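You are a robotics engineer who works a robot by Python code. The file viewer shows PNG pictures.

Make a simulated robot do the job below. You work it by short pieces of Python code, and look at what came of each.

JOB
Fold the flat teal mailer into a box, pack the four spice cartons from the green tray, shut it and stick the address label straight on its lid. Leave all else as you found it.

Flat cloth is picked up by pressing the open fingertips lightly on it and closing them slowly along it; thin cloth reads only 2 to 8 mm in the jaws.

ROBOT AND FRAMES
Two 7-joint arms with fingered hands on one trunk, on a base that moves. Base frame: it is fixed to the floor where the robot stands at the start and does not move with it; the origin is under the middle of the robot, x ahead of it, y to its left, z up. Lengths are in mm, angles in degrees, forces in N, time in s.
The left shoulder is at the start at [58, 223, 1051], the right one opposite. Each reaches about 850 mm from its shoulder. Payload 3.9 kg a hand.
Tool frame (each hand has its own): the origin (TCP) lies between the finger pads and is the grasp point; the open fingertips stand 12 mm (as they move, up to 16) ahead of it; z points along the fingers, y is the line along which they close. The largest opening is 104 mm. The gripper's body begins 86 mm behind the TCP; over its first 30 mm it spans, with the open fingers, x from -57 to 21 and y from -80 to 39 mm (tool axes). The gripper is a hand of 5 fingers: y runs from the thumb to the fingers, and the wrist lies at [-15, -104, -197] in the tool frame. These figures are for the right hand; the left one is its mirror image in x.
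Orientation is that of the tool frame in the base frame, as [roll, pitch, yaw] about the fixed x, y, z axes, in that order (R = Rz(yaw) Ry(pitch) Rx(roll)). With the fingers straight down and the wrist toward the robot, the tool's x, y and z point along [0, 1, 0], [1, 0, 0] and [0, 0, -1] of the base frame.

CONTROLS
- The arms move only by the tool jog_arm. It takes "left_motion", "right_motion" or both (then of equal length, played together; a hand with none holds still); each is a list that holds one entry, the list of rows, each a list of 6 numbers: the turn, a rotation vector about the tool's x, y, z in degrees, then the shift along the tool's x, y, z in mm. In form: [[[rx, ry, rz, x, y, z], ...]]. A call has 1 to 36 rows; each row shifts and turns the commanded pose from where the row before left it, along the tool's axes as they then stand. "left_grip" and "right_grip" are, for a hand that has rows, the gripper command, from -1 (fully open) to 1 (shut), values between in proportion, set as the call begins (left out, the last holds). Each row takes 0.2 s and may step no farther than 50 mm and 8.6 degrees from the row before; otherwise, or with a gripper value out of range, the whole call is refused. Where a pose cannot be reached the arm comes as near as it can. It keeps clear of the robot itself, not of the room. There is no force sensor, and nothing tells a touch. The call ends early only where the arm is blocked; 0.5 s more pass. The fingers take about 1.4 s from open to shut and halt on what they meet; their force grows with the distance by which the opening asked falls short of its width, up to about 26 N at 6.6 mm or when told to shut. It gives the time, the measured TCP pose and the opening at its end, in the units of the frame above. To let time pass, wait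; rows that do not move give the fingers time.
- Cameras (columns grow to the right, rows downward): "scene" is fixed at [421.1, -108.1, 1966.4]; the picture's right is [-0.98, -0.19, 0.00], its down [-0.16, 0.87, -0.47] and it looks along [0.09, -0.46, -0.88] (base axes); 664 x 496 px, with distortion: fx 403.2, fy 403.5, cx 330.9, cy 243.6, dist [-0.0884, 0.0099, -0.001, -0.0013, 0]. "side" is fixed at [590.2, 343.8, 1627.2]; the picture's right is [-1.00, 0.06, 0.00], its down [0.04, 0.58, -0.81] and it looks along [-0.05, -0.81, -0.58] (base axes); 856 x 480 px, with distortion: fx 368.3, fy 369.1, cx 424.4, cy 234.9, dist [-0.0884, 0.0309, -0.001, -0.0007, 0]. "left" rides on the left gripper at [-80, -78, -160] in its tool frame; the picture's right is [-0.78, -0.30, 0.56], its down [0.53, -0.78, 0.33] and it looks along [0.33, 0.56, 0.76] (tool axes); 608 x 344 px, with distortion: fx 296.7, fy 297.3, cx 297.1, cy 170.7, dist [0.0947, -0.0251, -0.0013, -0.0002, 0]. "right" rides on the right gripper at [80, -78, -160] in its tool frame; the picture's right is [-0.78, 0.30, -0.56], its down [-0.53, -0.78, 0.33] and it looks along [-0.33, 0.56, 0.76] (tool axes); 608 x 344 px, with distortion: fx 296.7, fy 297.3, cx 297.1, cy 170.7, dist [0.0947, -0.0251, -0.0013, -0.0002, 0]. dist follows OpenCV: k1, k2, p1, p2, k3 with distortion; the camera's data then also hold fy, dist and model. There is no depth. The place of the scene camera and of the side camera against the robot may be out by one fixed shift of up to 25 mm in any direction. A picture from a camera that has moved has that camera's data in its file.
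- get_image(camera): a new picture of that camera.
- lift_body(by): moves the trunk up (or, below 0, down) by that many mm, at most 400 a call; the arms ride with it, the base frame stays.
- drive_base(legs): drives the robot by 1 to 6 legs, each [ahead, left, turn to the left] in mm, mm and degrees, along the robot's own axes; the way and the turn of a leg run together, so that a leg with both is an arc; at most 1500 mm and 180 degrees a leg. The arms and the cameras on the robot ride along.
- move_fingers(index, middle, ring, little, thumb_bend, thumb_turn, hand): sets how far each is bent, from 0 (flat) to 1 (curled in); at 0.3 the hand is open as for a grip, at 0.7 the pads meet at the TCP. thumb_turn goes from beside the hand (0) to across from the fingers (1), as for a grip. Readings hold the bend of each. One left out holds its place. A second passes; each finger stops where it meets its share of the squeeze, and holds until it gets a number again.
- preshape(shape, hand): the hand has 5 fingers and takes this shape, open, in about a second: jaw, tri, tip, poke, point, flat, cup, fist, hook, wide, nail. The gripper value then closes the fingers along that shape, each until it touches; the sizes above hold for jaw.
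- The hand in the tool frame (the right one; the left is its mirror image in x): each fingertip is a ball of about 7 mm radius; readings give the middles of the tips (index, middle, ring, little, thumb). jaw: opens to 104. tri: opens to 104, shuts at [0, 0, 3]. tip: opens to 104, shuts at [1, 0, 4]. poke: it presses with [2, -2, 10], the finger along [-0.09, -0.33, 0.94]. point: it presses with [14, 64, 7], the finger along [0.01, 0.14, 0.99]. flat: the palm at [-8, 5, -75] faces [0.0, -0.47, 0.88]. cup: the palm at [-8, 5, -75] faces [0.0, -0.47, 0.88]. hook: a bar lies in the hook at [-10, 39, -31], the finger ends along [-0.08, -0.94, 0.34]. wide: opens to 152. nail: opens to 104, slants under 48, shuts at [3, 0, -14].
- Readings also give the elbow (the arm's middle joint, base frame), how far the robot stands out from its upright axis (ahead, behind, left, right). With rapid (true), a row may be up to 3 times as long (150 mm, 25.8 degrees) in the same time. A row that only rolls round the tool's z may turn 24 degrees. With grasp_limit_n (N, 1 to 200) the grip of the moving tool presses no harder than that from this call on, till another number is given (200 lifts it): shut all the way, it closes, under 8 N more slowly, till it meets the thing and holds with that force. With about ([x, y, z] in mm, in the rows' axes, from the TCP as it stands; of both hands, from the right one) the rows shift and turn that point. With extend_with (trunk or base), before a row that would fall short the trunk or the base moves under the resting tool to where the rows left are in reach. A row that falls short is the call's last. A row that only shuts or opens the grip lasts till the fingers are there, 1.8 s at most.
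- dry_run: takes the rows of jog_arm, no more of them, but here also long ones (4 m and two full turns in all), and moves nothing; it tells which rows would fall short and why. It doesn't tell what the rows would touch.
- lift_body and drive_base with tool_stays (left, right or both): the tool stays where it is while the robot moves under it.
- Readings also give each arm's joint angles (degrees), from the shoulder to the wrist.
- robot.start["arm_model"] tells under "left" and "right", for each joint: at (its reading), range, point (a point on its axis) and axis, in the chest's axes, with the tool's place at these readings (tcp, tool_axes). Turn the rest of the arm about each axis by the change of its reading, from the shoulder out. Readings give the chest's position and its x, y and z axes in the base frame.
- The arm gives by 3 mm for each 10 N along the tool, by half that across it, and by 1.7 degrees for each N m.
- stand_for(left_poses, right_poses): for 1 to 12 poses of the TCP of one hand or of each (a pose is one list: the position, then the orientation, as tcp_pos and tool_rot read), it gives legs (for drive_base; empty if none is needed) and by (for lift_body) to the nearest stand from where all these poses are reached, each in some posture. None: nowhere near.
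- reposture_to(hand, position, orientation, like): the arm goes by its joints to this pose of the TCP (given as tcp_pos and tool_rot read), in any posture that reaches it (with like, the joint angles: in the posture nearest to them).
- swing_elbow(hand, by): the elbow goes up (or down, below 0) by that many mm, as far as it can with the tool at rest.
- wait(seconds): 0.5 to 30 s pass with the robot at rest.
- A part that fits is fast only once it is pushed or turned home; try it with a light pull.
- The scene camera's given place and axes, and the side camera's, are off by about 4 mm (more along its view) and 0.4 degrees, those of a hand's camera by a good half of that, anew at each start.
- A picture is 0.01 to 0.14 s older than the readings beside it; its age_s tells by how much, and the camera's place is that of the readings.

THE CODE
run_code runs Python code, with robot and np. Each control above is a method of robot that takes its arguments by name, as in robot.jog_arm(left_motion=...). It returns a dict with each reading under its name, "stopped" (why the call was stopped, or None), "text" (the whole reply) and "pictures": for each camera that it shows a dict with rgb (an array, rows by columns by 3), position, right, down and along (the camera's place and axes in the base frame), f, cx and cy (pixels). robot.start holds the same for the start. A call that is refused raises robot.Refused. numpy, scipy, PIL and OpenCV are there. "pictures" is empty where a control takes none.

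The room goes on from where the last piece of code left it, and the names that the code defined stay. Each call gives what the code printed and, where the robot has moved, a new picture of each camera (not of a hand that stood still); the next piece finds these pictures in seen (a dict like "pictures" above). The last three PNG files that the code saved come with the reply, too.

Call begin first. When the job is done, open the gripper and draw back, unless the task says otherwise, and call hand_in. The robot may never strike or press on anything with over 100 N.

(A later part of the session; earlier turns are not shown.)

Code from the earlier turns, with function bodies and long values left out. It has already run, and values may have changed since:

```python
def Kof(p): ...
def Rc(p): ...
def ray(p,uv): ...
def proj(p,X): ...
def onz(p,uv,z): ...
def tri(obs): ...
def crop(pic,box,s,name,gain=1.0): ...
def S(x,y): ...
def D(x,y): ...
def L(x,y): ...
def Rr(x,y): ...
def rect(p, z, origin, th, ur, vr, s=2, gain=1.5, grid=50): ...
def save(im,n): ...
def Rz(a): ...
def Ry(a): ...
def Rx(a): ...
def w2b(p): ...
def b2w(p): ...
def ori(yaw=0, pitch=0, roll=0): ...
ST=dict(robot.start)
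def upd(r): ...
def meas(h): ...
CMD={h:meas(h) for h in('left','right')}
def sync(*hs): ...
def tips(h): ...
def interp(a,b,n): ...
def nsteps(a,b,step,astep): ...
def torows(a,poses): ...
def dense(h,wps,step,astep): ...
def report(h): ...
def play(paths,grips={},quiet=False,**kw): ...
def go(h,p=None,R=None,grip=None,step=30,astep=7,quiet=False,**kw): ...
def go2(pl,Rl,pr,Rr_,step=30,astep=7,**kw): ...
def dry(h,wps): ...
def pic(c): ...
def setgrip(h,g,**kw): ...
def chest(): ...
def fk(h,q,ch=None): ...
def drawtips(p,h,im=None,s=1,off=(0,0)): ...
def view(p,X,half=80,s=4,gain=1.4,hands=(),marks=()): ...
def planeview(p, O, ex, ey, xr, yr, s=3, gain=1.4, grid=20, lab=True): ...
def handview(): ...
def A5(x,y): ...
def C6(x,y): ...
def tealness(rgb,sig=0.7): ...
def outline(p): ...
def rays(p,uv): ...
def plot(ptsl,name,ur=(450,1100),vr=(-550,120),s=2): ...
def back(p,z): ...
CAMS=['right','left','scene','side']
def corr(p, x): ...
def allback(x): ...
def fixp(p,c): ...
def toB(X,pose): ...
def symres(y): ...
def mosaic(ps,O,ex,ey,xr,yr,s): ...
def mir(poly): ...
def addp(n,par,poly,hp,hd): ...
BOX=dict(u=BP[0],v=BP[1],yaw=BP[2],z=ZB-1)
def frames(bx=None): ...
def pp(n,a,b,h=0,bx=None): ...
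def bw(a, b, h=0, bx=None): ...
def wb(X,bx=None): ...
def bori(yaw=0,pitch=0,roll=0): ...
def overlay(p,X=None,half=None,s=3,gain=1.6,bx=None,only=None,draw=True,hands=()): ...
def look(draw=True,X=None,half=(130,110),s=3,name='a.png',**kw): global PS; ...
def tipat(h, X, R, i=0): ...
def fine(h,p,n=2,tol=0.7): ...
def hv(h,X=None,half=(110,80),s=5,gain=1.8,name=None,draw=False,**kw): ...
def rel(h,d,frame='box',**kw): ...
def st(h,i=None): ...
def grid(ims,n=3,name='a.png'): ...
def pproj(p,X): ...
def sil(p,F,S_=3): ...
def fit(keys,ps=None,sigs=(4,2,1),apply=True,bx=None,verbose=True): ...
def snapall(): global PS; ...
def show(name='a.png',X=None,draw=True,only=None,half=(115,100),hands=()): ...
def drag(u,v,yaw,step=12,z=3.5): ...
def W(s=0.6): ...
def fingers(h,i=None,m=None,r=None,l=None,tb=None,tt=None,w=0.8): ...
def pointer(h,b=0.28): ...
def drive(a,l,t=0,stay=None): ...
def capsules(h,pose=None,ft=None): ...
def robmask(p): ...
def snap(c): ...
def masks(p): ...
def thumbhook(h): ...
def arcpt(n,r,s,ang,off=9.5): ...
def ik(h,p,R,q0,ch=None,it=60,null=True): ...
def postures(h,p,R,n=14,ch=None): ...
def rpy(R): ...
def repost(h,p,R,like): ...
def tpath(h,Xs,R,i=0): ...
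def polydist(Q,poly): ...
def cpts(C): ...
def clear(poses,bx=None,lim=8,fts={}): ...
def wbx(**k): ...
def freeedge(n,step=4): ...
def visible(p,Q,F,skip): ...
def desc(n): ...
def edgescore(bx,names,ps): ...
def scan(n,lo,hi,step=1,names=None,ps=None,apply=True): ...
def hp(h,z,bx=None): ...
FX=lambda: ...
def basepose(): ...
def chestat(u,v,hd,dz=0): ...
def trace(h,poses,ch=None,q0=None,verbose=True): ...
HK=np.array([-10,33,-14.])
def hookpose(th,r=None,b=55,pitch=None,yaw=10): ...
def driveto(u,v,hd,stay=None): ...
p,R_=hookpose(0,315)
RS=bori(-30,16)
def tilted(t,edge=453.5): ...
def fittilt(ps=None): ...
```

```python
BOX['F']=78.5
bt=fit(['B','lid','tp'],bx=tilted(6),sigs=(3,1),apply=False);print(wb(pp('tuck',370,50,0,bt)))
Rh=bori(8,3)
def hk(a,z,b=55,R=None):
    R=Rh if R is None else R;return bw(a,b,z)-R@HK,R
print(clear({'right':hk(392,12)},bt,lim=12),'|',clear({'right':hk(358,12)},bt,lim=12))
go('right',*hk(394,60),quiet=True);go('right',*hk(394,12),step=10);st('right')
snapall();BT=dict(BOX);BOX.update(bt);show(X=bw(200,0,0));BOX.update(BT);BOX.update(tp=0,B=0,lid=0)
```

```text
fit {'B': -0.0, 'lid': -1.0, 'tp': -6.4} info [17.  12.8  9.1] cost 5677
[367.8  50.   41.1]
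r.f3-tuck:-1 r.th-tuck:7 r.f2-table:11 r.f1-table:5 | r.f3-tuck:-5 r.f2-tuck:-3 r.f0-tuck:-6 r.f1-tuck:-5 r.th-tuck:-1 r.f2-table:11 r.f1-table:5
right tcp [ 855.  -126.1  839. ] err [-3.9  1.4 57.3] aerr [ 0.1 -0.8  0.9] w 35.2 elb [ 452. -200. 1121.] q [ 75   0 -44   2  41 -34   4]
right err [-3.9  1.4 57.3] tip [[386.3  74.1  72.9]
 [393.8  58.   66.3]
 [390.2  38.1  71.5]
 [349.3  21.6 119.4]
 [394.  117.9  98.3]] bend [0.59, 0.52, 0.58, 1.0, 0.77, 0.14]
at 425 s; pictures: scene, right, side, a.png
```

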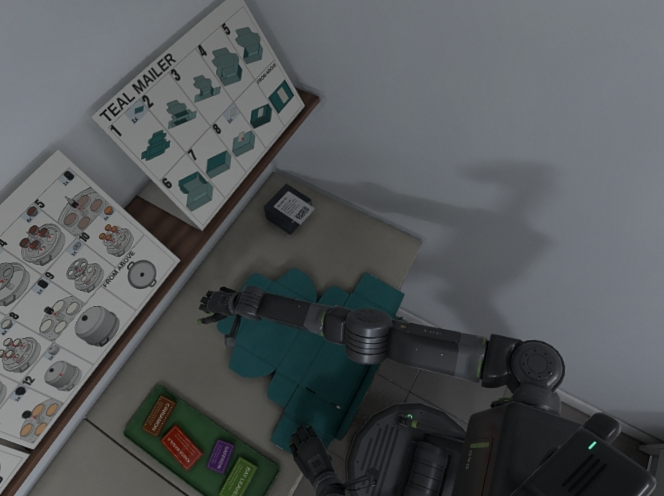

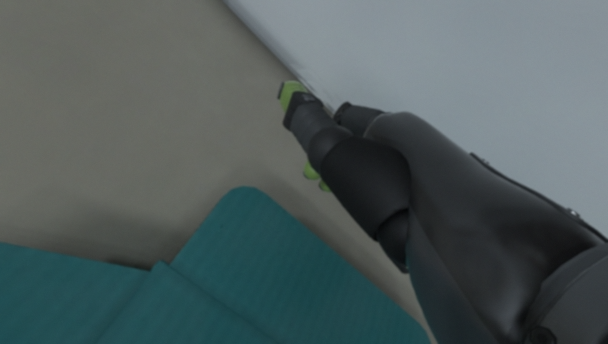

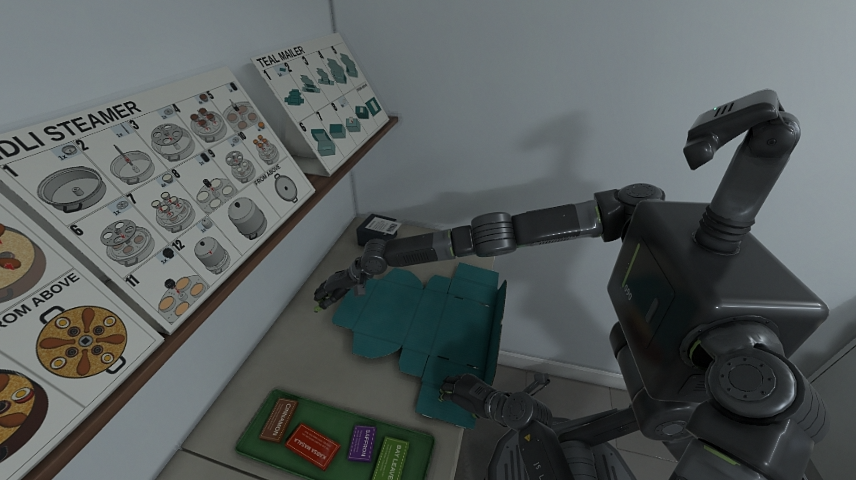

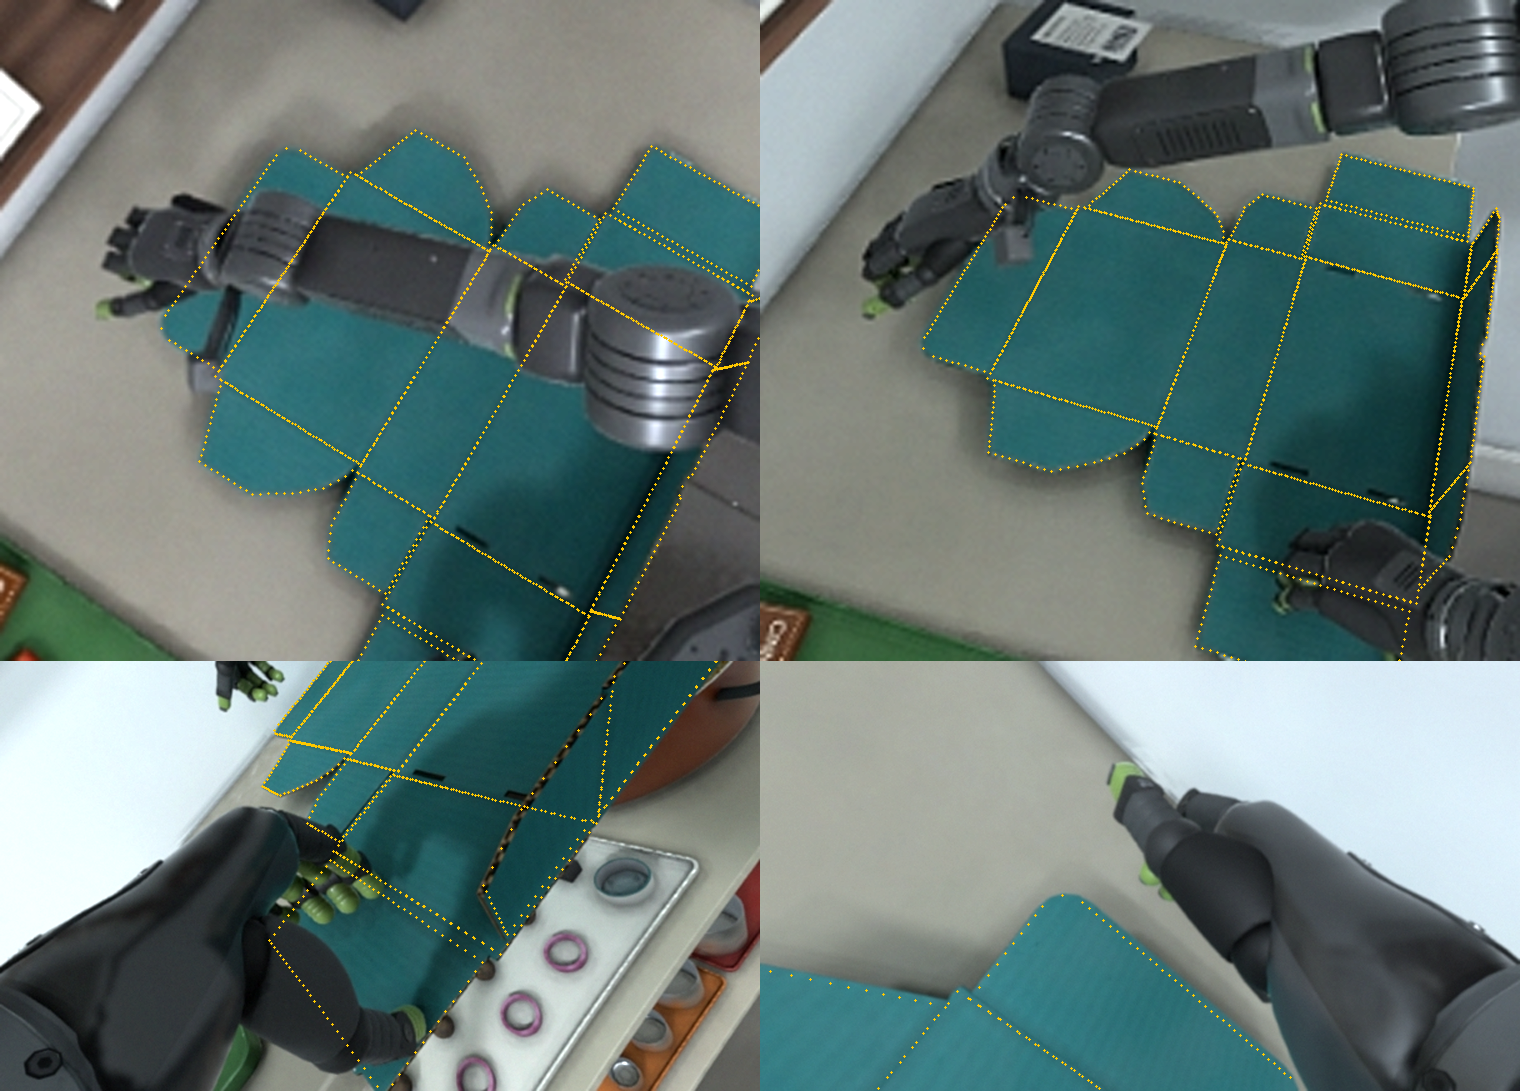

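```python
print(ST['text'][:600])
_play0=play
def play(paths,grips={},quiet=False,**kw):
    n=max(len(v) for v in paths.values())
    paths={h:list(v)+[v[-1]]*(n-len(v)) for h,v in paths.items()}
    for i in range(0,n,36):
        a={}
        for h,v in paths.items():
            a[h+'_motion']=[torows(CMD[h],v[i:i+36])]
            if h in grips and grips[h] is not None and i==0: a[h+'_grip']=grips[h]
        r=upd(robot.jog_arm(**a,**kw))
        for h,v in paths.items(): CMD[h]=v[i:i+36][-1]
        pre=r['text'].split('clock:')[0].strip()
        extra=[l for l in r['text'].split('\n') if any(w in l for w in('short','block','stopp','reach','back'))]
        if r['stopped'] or pre or extra:
            print('!!',r['stopped'],pre,extra)
            for h in paths: report(h)
            sync(*paths.keys()); raise RuntimeError('move ended early')
    if not quiet:
        for h in paths: report(h)
    return r
sync('right')
rel('left',[0,0,14],step=2)
rel('right',[-20,0,40])
r=upd(robot.lift_body(by=-70,tool_stays='both'));print(r['text']);sync()
for h in CMD: report(h)
trace('right',[hk(394,20),hk(358,20)]+[hookpose(t) for t in(20,50,70)])
```

```text
clock: 424.8
left_tcp_pos: [454.1, -104.0, 802.4]
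left_tool_rot: [163.9, 0.2, 41.2]
left_grip_width: 59.7
left_shape: jaw
left_bend: [0.47, 0.47, 0.47, 0.47, 0.48, 1.0]
left_fingertips: [[-5.7, 37.0, 3.4], [10.6, 37.6, 3.7], [26.8, 37.8, 0.3], [42.1, 38.5, -11.6], [-0.2, -37.4, 2.8]]
left_joint angles: [43.4, 42.6, -85.1, 119.0, 1.7, -46.1, 59.7]
left_elbow: [335.2, 323.9, 1014.5]
right_tcp_pos: [771.5, -389.5, 839.0]
right_tool_rot: [176.2, 0.0, 80.1]
right_grip_width: 35.2
right_shape: fingers
right_bend: [0.59, 0.52, 0.58, 1.0, 0.77, 0.14]
right_fingertips: [[7.6, 32.3, -17.2], [-9.5, 36.7,
clock: 429.6
left_tcp_pos: [454.8, -102.2, 815.6]
left_tool_rot: [163.8, 0.1, 41.3]
left_grip_width: 60.9
left_shape: jaw
left_bend: [0.47, 0.47, 0.47, 0.47, 0.46, 1.0]
left_fingertips: [[-5.7, 37.0, 3.4], [10.6, 37.6, 3.7], [26.8, 37.8, 0.3], [42.1, 38.5, -11.6], [-0.2, -37.4, 2.8]]
left_joint angles: [53.7, 45.3, -82.4, 132.2, 11.9, -57.6, 57.6]
left_elbow: [367.7, 325.9, 973.4]
right_tcp_pos: [752.0, -383.7, 877.7]
right_tool_rot: [176.2, 0.4, 80.1]
right_grip_width: 35.2
right_shape: fingers
right_bend: [0.59, 0.52, 0.58, 1.0, 0.77, 0.14]
right_fingertips: [[7.6, 32.3, -17.2], [-9.5, 36.7, -10.3], [-28.6, 30.5, -15.9], [-38.6, -9.2, -66.6], [49.6, 48.3, -41.6]]
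right_joint angles: [71.8, 19.8, -51.7, 56.1, 36.7, -64.4, 28.0]
right_elbow: [337.0, -442.3, 1024.4]
trunk travel left (down, up): [-246.0, 145.0]
robot x, y, heading: [78.9, -67.9, -10.0]
stands out: [796.0, 393.0, 509.0, 398.0]
chest position: [68.8, -68.5, 1133.7]
chest axes: [[0.9818, -0.1743, -0.0755], [0.1748, 0.9846, -0.0001], [0.0744, -0.0131, 0.9971]]
left tcp [463.8  46.6 815.6] err [0. 0. 0.] aerr [0. 0. 0.] w 60.9 elb [246. 425. 973.] q [ 54  45 -82 132  12 -58  58]
right tcp [ 834.7 -126.7  877.7] err [0. 0. 0.] aerr [0. 0. 0.] w 35.2 elb [ 459. -313. 1024.] q [ 72  20 -52  56  37 -64  28]
right [ 71.  12. -55.  33.  40. -48.  22.] e 0 0 m 31 elb [ 465. -263. 1015.]
right [ 66.  20. -58.  53.  36. -55.  33.] e 0 0 m 43 elb [ 450. -311.  993.]
right [ 66.  28. -58.  71.  33. -58.  39.] e 0 0 m 51 elb [ 442. -355. 1001.]
right [ 73.  41. -62. 103.  34. -73.  55.] e 0 0 m 41 elb [ 428. -422. 1046.]
right [ 83.  49. -72. 123.  35. -81.  70.] e 0 0 m 21 elb [ 415. -457. 1094.]
at 430 s; pictures: scene, right, left, side
```

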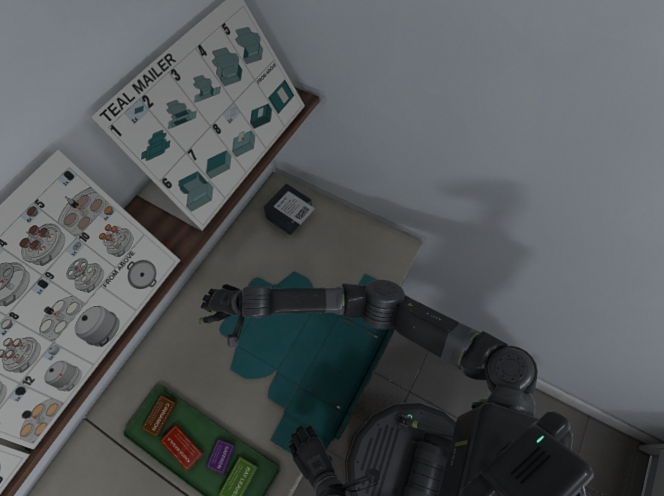

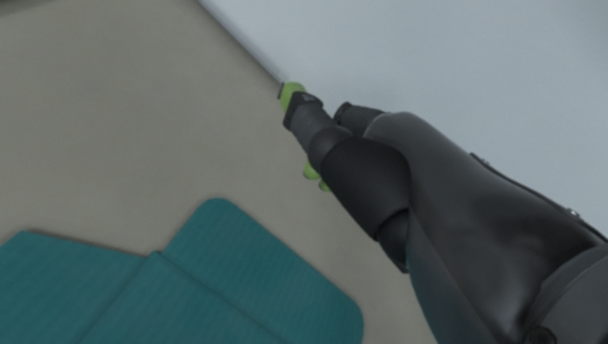

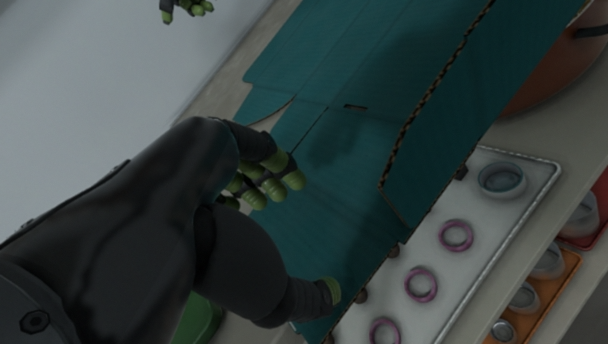

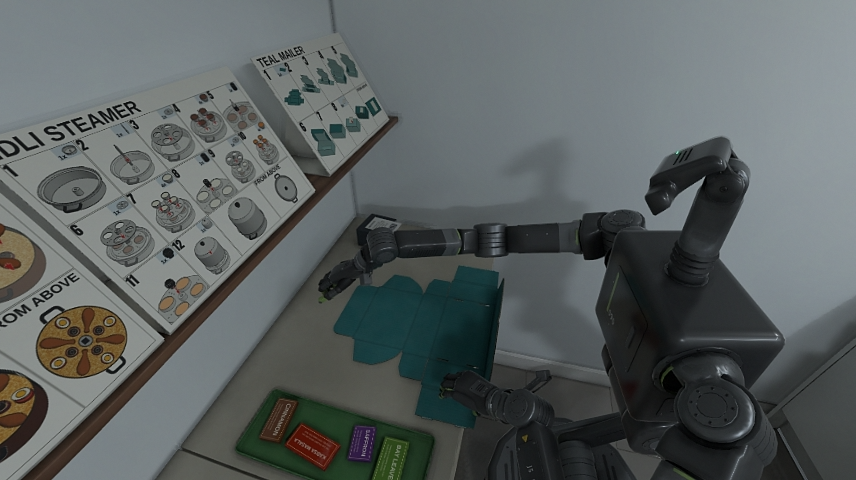

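```python
_play1=play
def play(paths,grips={},quiet=False,maxerr=16,**kw):
    r=_play1(paths,grips,quiet,**kw)
    for h in paths:
        if np.linalg.norm(meas(h)[0]-CMD[h][0])>maxerr:
            report(h);sync(*paths.keys());raise RuntimeError('fell short')
    return r
go('right',*hk(396,90),quiet=True);go('right',*hk(396,22),step=15);
rel('left',[0,0,-8],step=2)
for k in range(6):
    rel('left',[0,0,-1.5],step=2);st('left',4);snapall();t=fittilt([PS['left'],PS['right']])
    if t>=5.5: break
st('right')
```

```text
right tcp [ 861.4 -127.9  790.8] err [ 0.5 -0.4 -0.9] aerr [ 0.1  0.  -0.2] w 35.2 elb [ 464. -261. 1014.] q [ 71  11 -52  32  37 -49  21]
left err [0.2 0.2 0. ] tip [-66.  249.3   7.6] bend [0.47, 0.47, 0.47, 0.47, 0.46, 1.0]
tilt 0.5 far edge [370.   50.    2.6]
left err [ 0.6 -0.1  0.7] tip [-65.6 248.9   6.8] bend [0.47, 0.47, 0.47, 0.47, 0.47, 1.0]
tilt 0.5 far edge [370.   50.    2.6]
left err [-0.4 -0.1  0.4] tip [-66.5 249.    5. ] bend [0.47, 0.47, 0.47, 0.47, 0.47, 1.0]
tilt 3.5 far edge [369.2  50.   24.3]
left err [-0.3 -0.5  0.3] tip [-66.5 248.6   3.4] bend [0.47, 0.47, 0.47, 0.47, 0.47, 0.99]
tilt 6.0 far edge [367.7  50.   42.3]
right err [ 0.5 -0.  -0.6] tip [[393.2  72.2  24.6]
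 [400.2  56.   18. ]
 [396.4  36.2  23.2]
 [355.8  20.4  71.7]
 [401.9 115.9  49.9]] bend [0.59, 0.52, 0.58, 1.0, 0.77, 0.14]
at 435 s; pictures: scene, right, left, side
```

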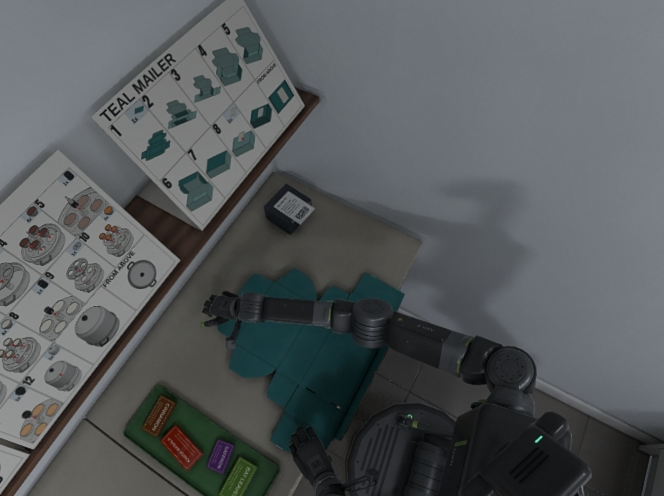

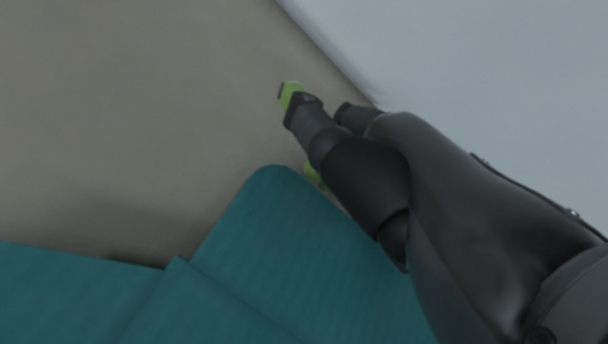

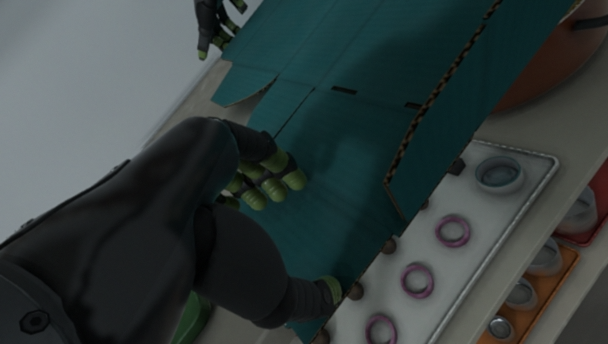

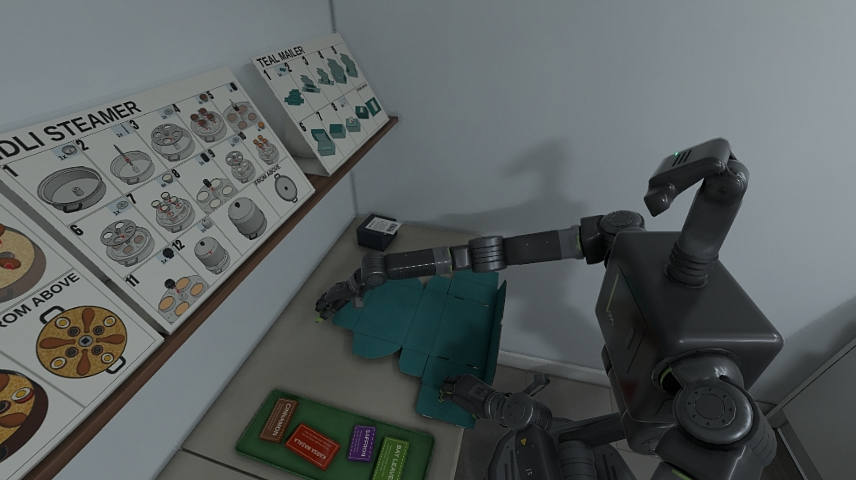

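```python
go('right',*hk(360,22),step=8,quiet=True);st('right',0)
hv('right',tips('right')[0],(120,90),3,name='b.png')
rel('left',[0,0,10],step=2);rel('left',[0,0,25])
RL=bori(-35,0)
go('left',bw(35,236,40),RL,quiet=True);go('left',bw(35,236,18),RL,step=8,quiet=True);go('left',bw(35,236,-1),RL,step=4);st('left')
BOX['B']=6
snapall();fit(['u','v','yaw','B','lid'],sigs=(3,1));show(X=bw(130,0,0))
```

```text
right err [ 0.8 -0.5 -0.3] tip [360.8  71.6  25.3] bend [0.58, 0.52, 0.58, 1.0, 0.77, 0.14]
left tcp [536.   48.7 794.6] err [ 1.6 -1.7 10.2] aerr [-0.3 -0.1 -0.5] w 59.4 elb [ 320.  392. 1008.] q [ 68  35 -84 110  46 -57  36]
left err [ 1.6 -1.7 10.2] tip [[ 62.7 208.9   5.3]
 [ 73.4 221.1   5.7]
 [ 82.9 234.2   9. ]
 [ 92.4 246.3  20.9]
 [  5.6 257.5   6. ]] bend [0.48, 0.47, 0.47, 0.47, 0.47, 1.0]
fit {'u': 491.9, 'v': -183.4, 'yaw': -0.5, 'B': 5.5, 'lid': 3.7} info [13.5  9.1 17.3 16.2 10.2] cost 4199
at 443 s; pictures: scene, right, left, side, b.png, a.png
```

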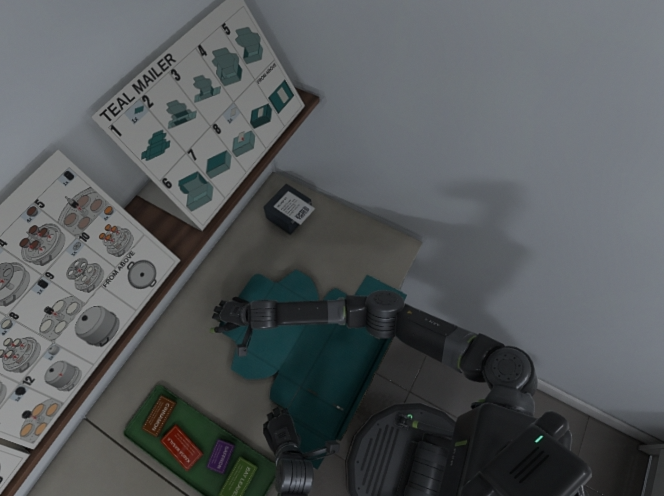

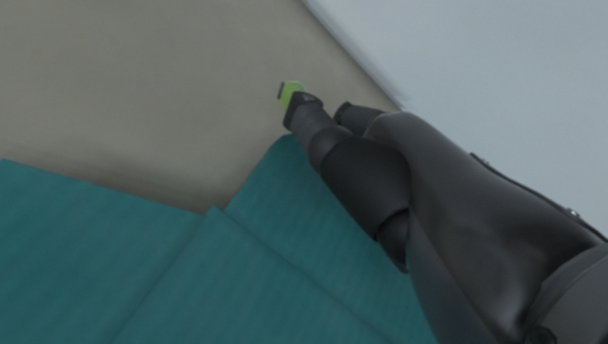

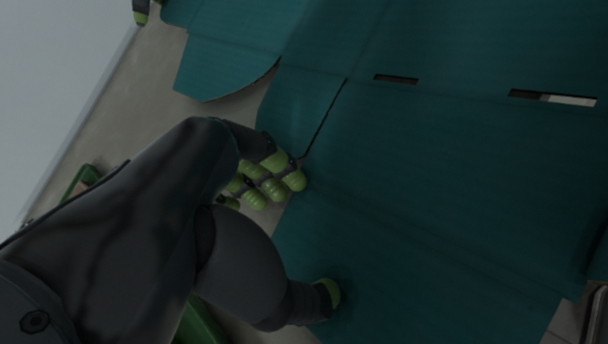

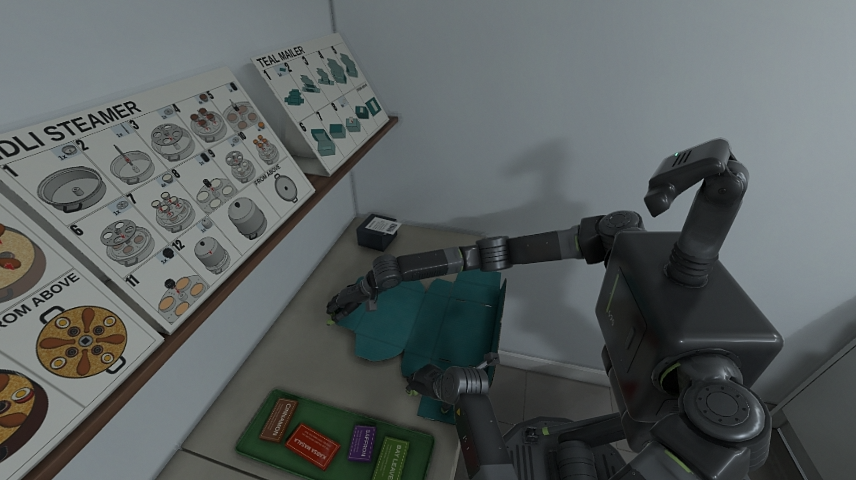

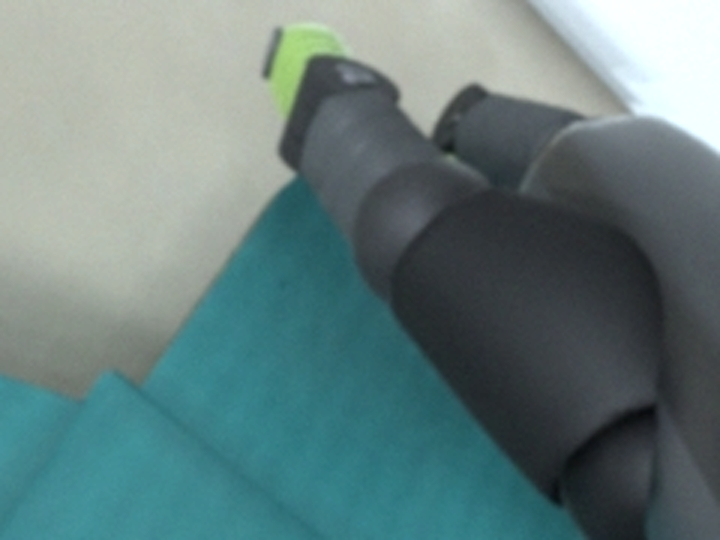

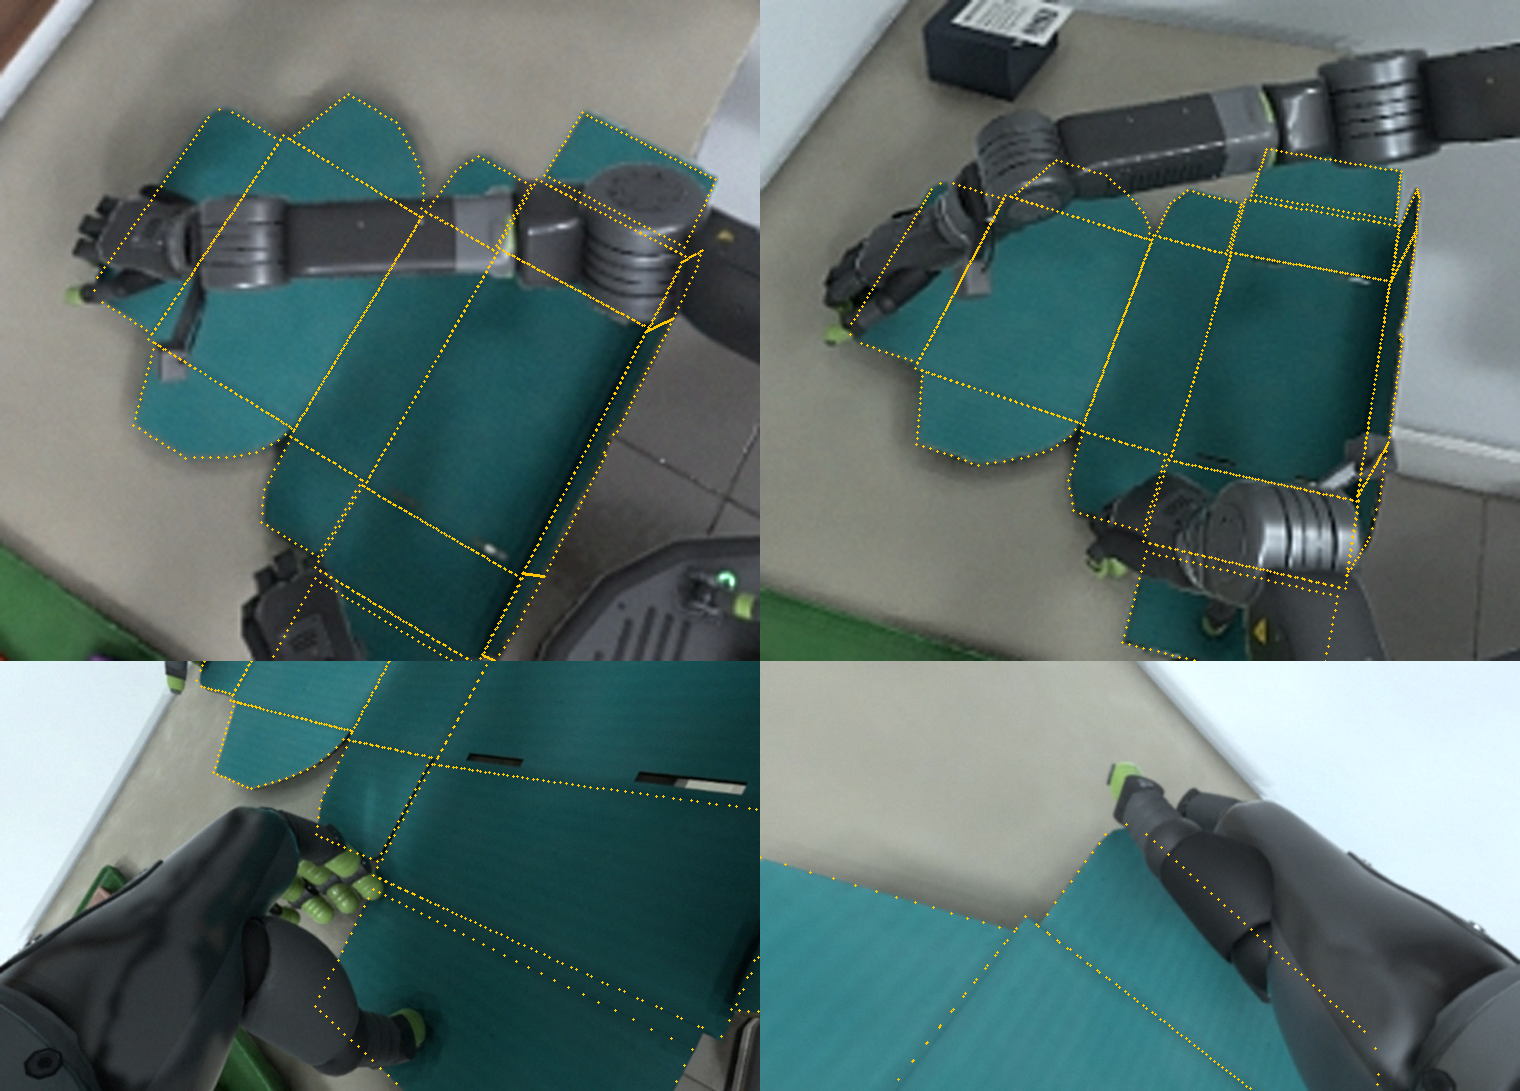

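```python
st('right')
X=tips('right')[1]
a=overlay(PS['side'],X,45,8,2.0,draw=True,hands=['right']);b=overlay(PS['scene'],X,45,8,2.2,draw=True,hands=['right'])
save(np.hstack([a,b]),'a.png')
print(clear({'right':meas('right')},lim=10))
```

```text
right err [1.  1.3 0.4] tip [[364.2  73.3  25.5]
 [370.6  55.9  18.8]
 [366.8  36.1  24. ]
 [326.5  20.3  72.7]
 [372.4 115.8  50.7]] bend [0.59, 0.52, 0.58, 1.0, 0.77, 0.14]
r.f3-tuck:4 r.f2-tuck:1 r.f0-tuck:0 r.f1-tuck:4 r.th-tuck:7
at 443 s; pictures: a.png
```

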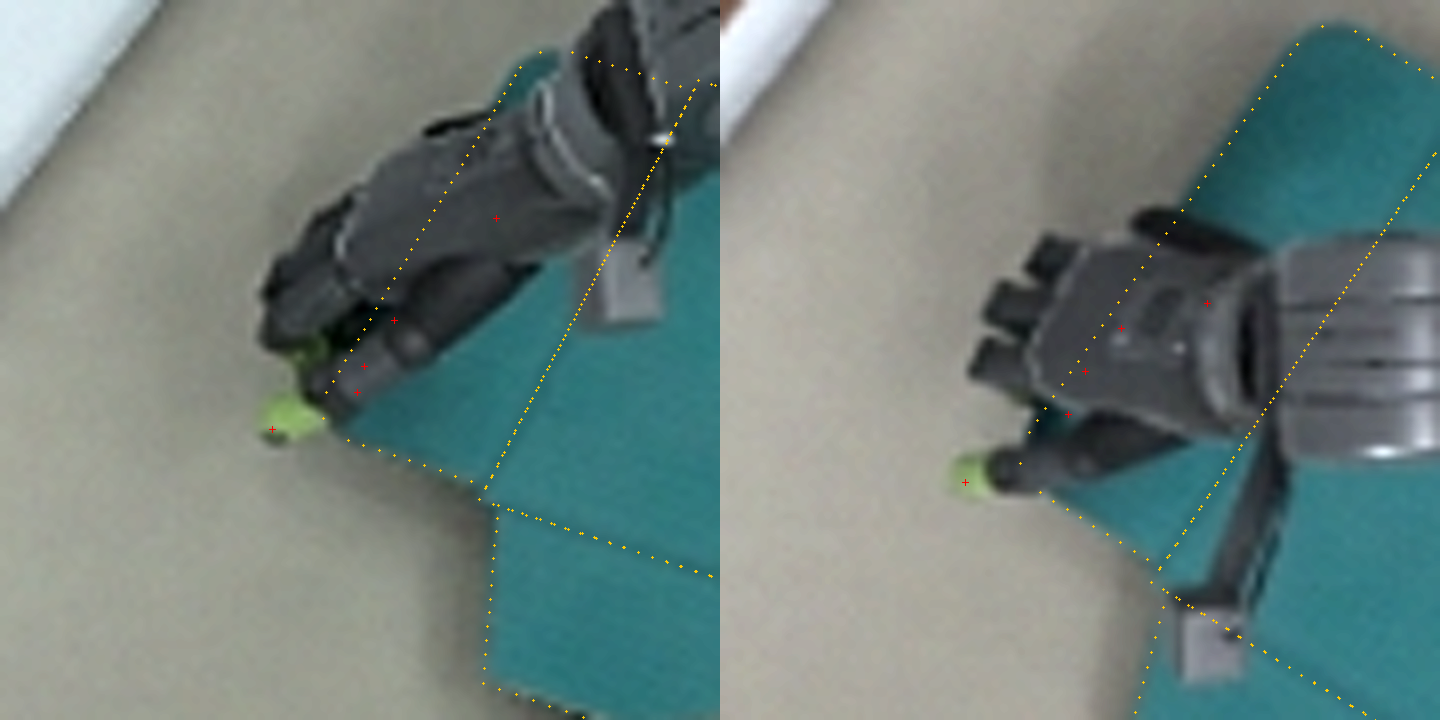

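```python
def hookpose(th,r=None,b=55,pitch=None,yaw=8):
    r=np.interp(th,[0,12,30,60,150],[282,279,274,266,262]) if r is None else r
    R_=bori(yaw,np.interp(th,[0,12,30,90,140],[0,-3,5,25,5]) if pitch is None else pitch)
    b_=wbx(lid=0,tuck=0,B=th)
    return pp('B',76+r,b,-8.5,b_)-R_@HK,R_
go('right',*hookpose(7.5),step=4,quiet=True)
play({'right':[hookpose(t) for t in np.arange(10,46,2.5)]});st('left',0)
BOX.update(B=28,lid=20,tuck=6)
snapall();fit(['u','v','yaw','B','lid','tuck'],sigs=(6,3,1));show(X=bw(130,0,60))
```

```text
right tcp [ 735.4 -124.2  949.1] err [ 1.2  0.6 -0.7] aerr [ 0.2  0.2 -0.3] w 35.2 elb [ 438. -376. 1003.] q [ 66  32 -48  95  32 -82  44]
left err [ 0.9 -1.7  9.7] tip [ 68.5 205.6   4.5] bend [0.46, 0.47, 0.47, 0.47, 0.48, 0.99]
fit {'u': 488.1, 'v': -182.3, 'yaw': -1.4, 'B': 29.0, 'lid': 21.4, 'tuck': 5.0} info [12.9 12.3 21.2 14.5  9.5  0.8] cost 5984
at 448 s; pictures: scene, right, side, a.png
```

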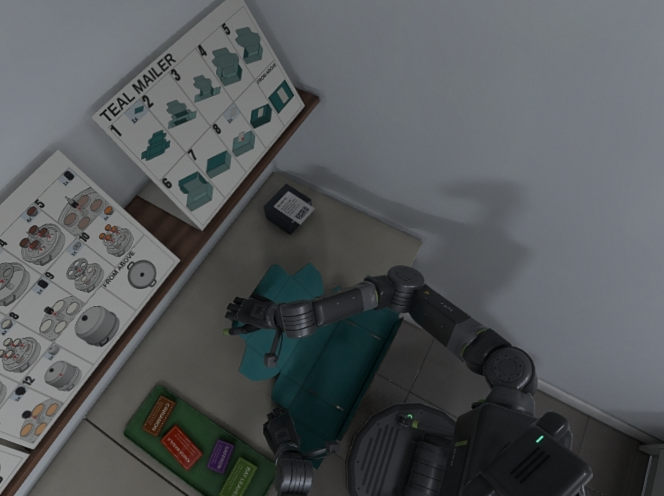

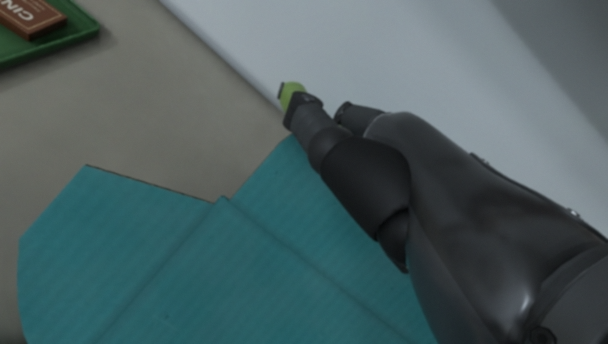

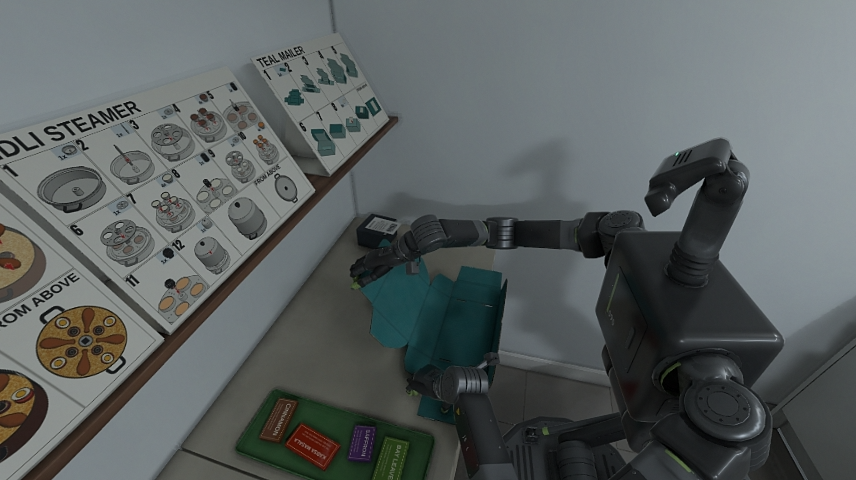

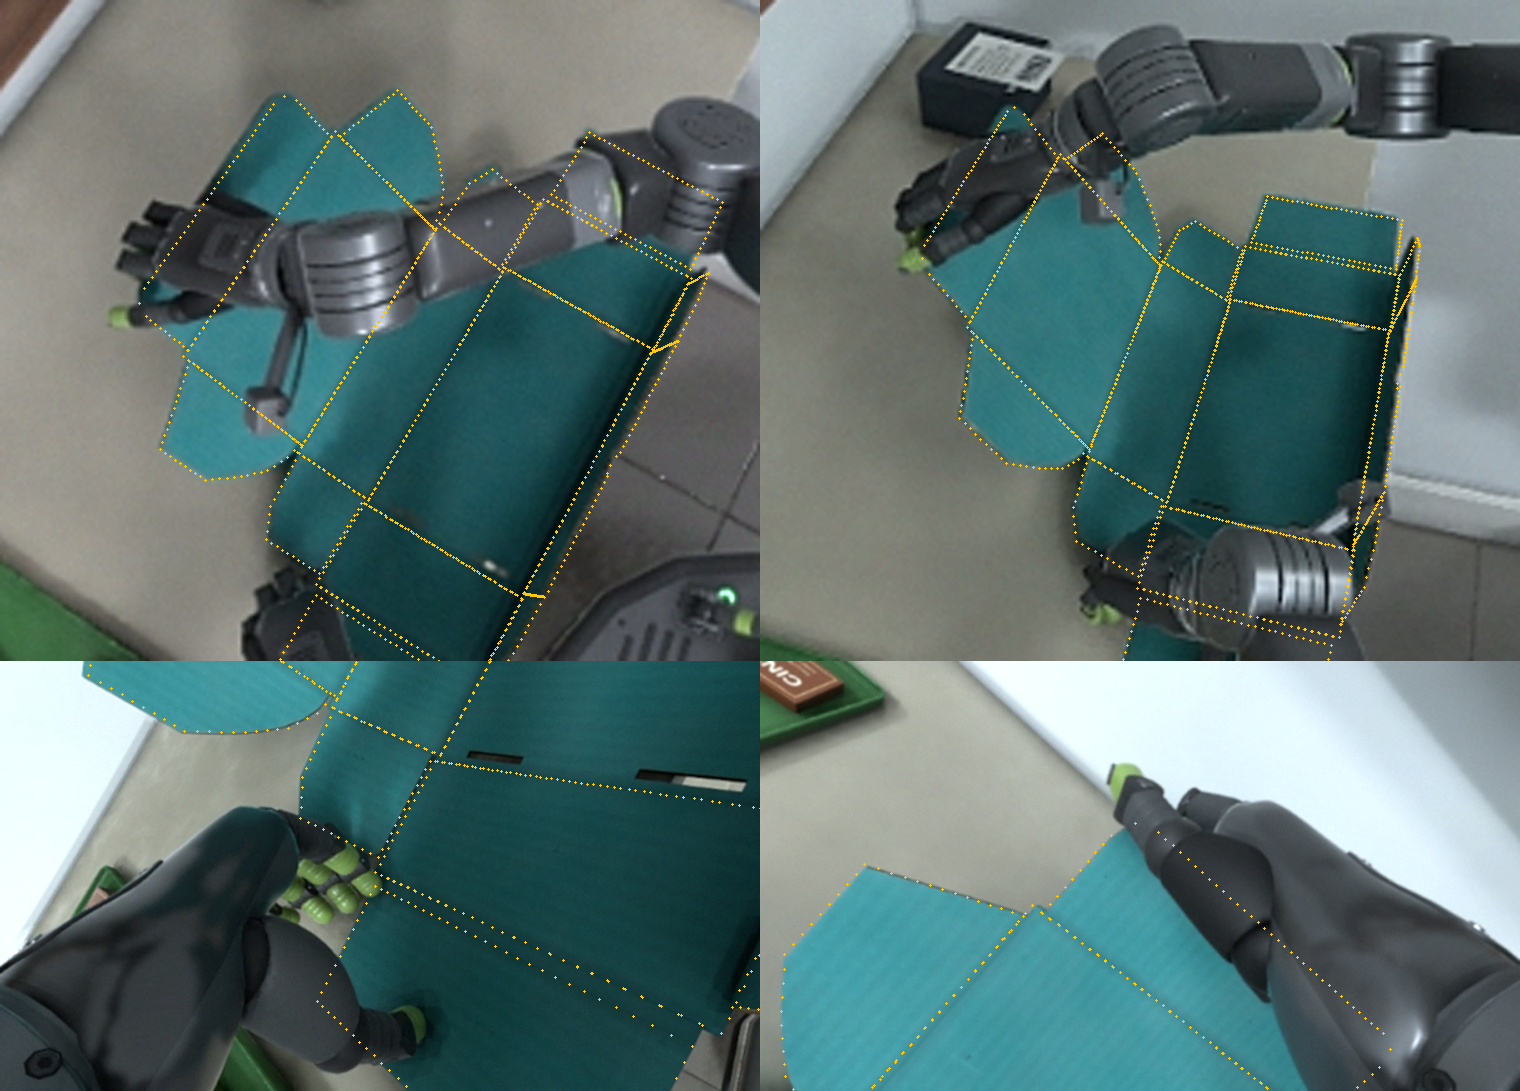

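```python
st('left');print(wb(tips('right')[0]),wb(pp('tuck',370,70,0)))
play({'right':[hookpose(t) for t in np.arange(47.5,76,2.5)]});st('left',0)
BOX.update(B=55,lid=25,tuck=6)
snapall();fit(['u','v','yaw','B','lid','tuck'],sigs=(6,3,1));show(X=bw(100,0,80))
print(wb(tips('right')[0]),wb(pp('tuck',370,70,0)))
```

```text
left err [ 0.9 -1.7  9.7] tip [[ 69.1 205.6   4.5]
 [ 78.5 219.3   5. ]
 [ 87.9 232.5   8.4]
 [ 97.2 244.6  20.3]
 [ 10.7 253.7   5.8]] bend [0.46, 0.47, 0.47, 0.47, 0.48, 0.99]
[275.3  76.6 185.6] [276.8  70.  207.3]
right tcp [ 617.  -122.9 1014.4] err [2.  1.2 0.4] aerr [ 0.6  0.3 -0.2] w 35.2 elb [ 421. -413. 1006.] q [  64   38  -47  127   27 -100   58]
left err [ 1.9 -3.1 10.6] tip [ 68.9 206.5   5.8] bend [0.47, 0.47, 0.47, 0.47, 0.47, 1.0]
fit {'u': 488.4, 'v': -183.8, 'yaw': -1.1, 'B': 57.7, 'lid': 24.7, 'tuck': 2.5} info [12.3 10.7 16.7 16.5 11.5  1.6] cost 7372
[153.   74.5 256. ] [142.7  70.  279.6]
at 451 s; pictures: scene, right, side, a.png
```

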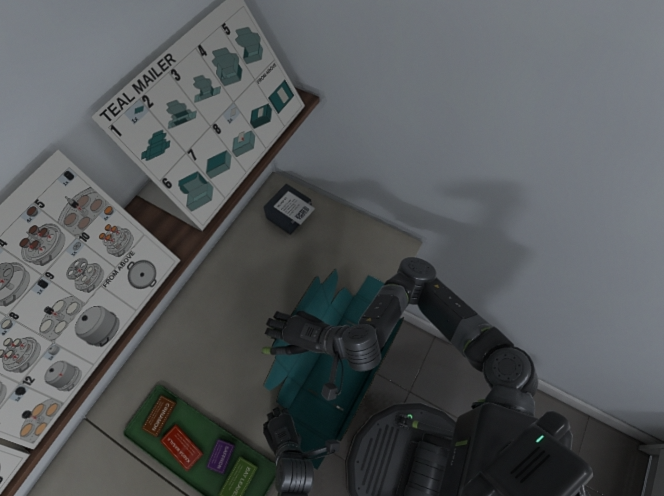

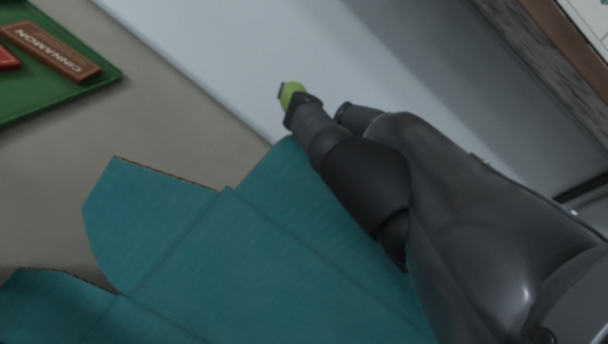

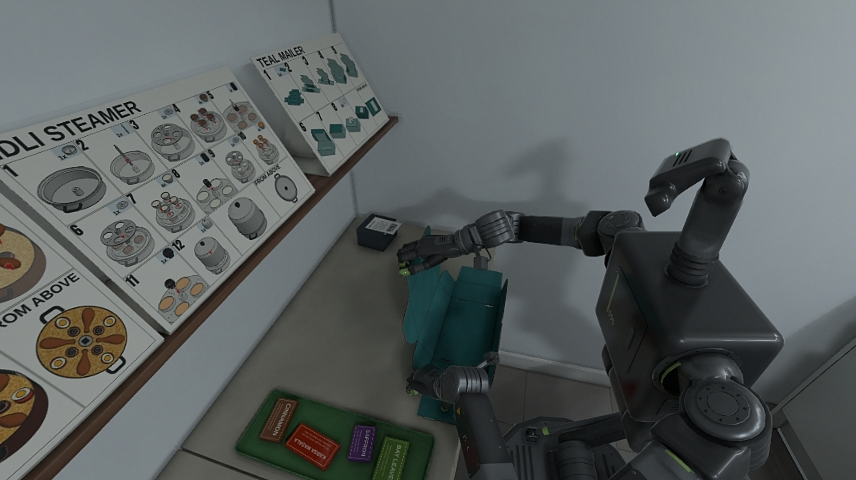

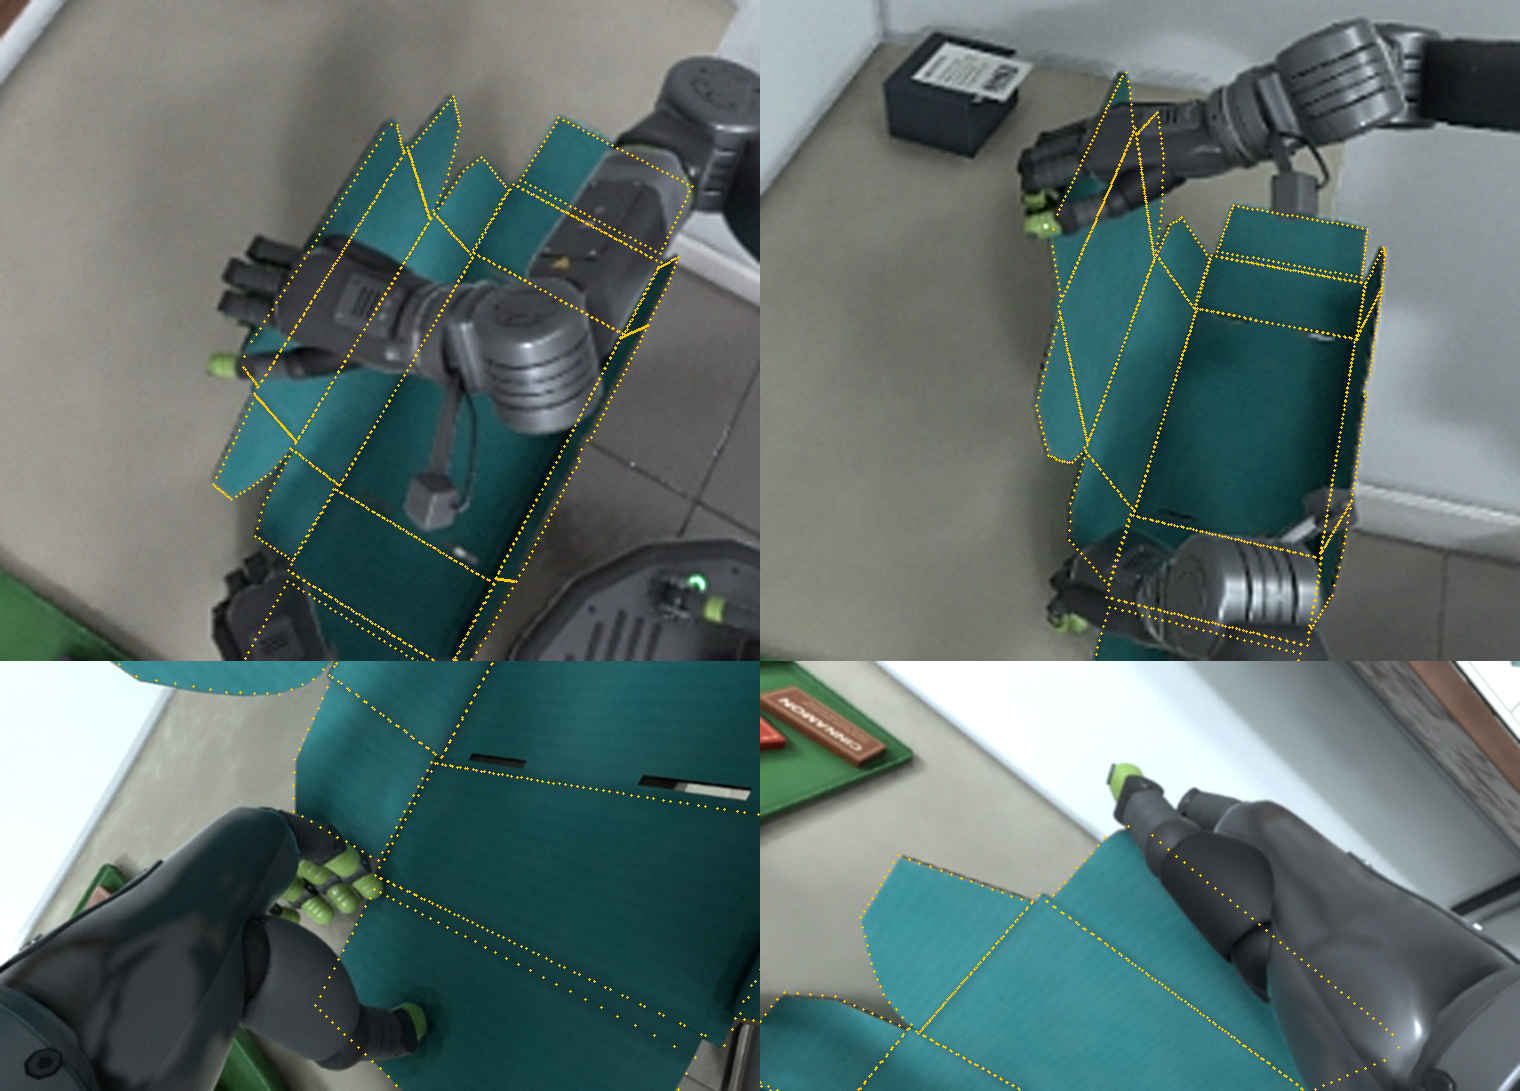

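```python
def drivekeep(a,l,t=0):
    r=upd(robot.drive_base(legs=[[a,l,t]],tool_stays='both'));print('drive',r['stopped'],np.round(basepose(),1))
    for h in CMD: report(h)
drivekeep(-40,0);st('left')
```

```text
drive None [ 55.1 -47.4   8.4]
left tcp [536.4  47.1 794.7] err [ 1.9 -3.2 10.3] aerr [-0.5 -0.3 -0.2] w 58.5 elb [ 291.  372. 1011.] q [ 70  32 -83 101  51 -54  30]
right tcp [ 617.3 -122.8 1014.2] err [2.2 1.3 0.2] aerr [ 0.1  0.1 -0.3] w 35.2 elb [ 388. -408. 1013.] q [ 66  36 -48 119  26 -95  55]
left err [ 2.  -3.2 10.3] tip [[ 69.7 207.6   5.8]
 [ 80.5 219.2   5.9]
 [ 89.8 232.5   9.2]
 [ 99.  244.8  21.1]
 [ 12.8 253.8   6.5]] bend [0.47, 0.47, 0.47, 0.47, 0.49, 1.0]
at 453 s; pictures: scene, side
```

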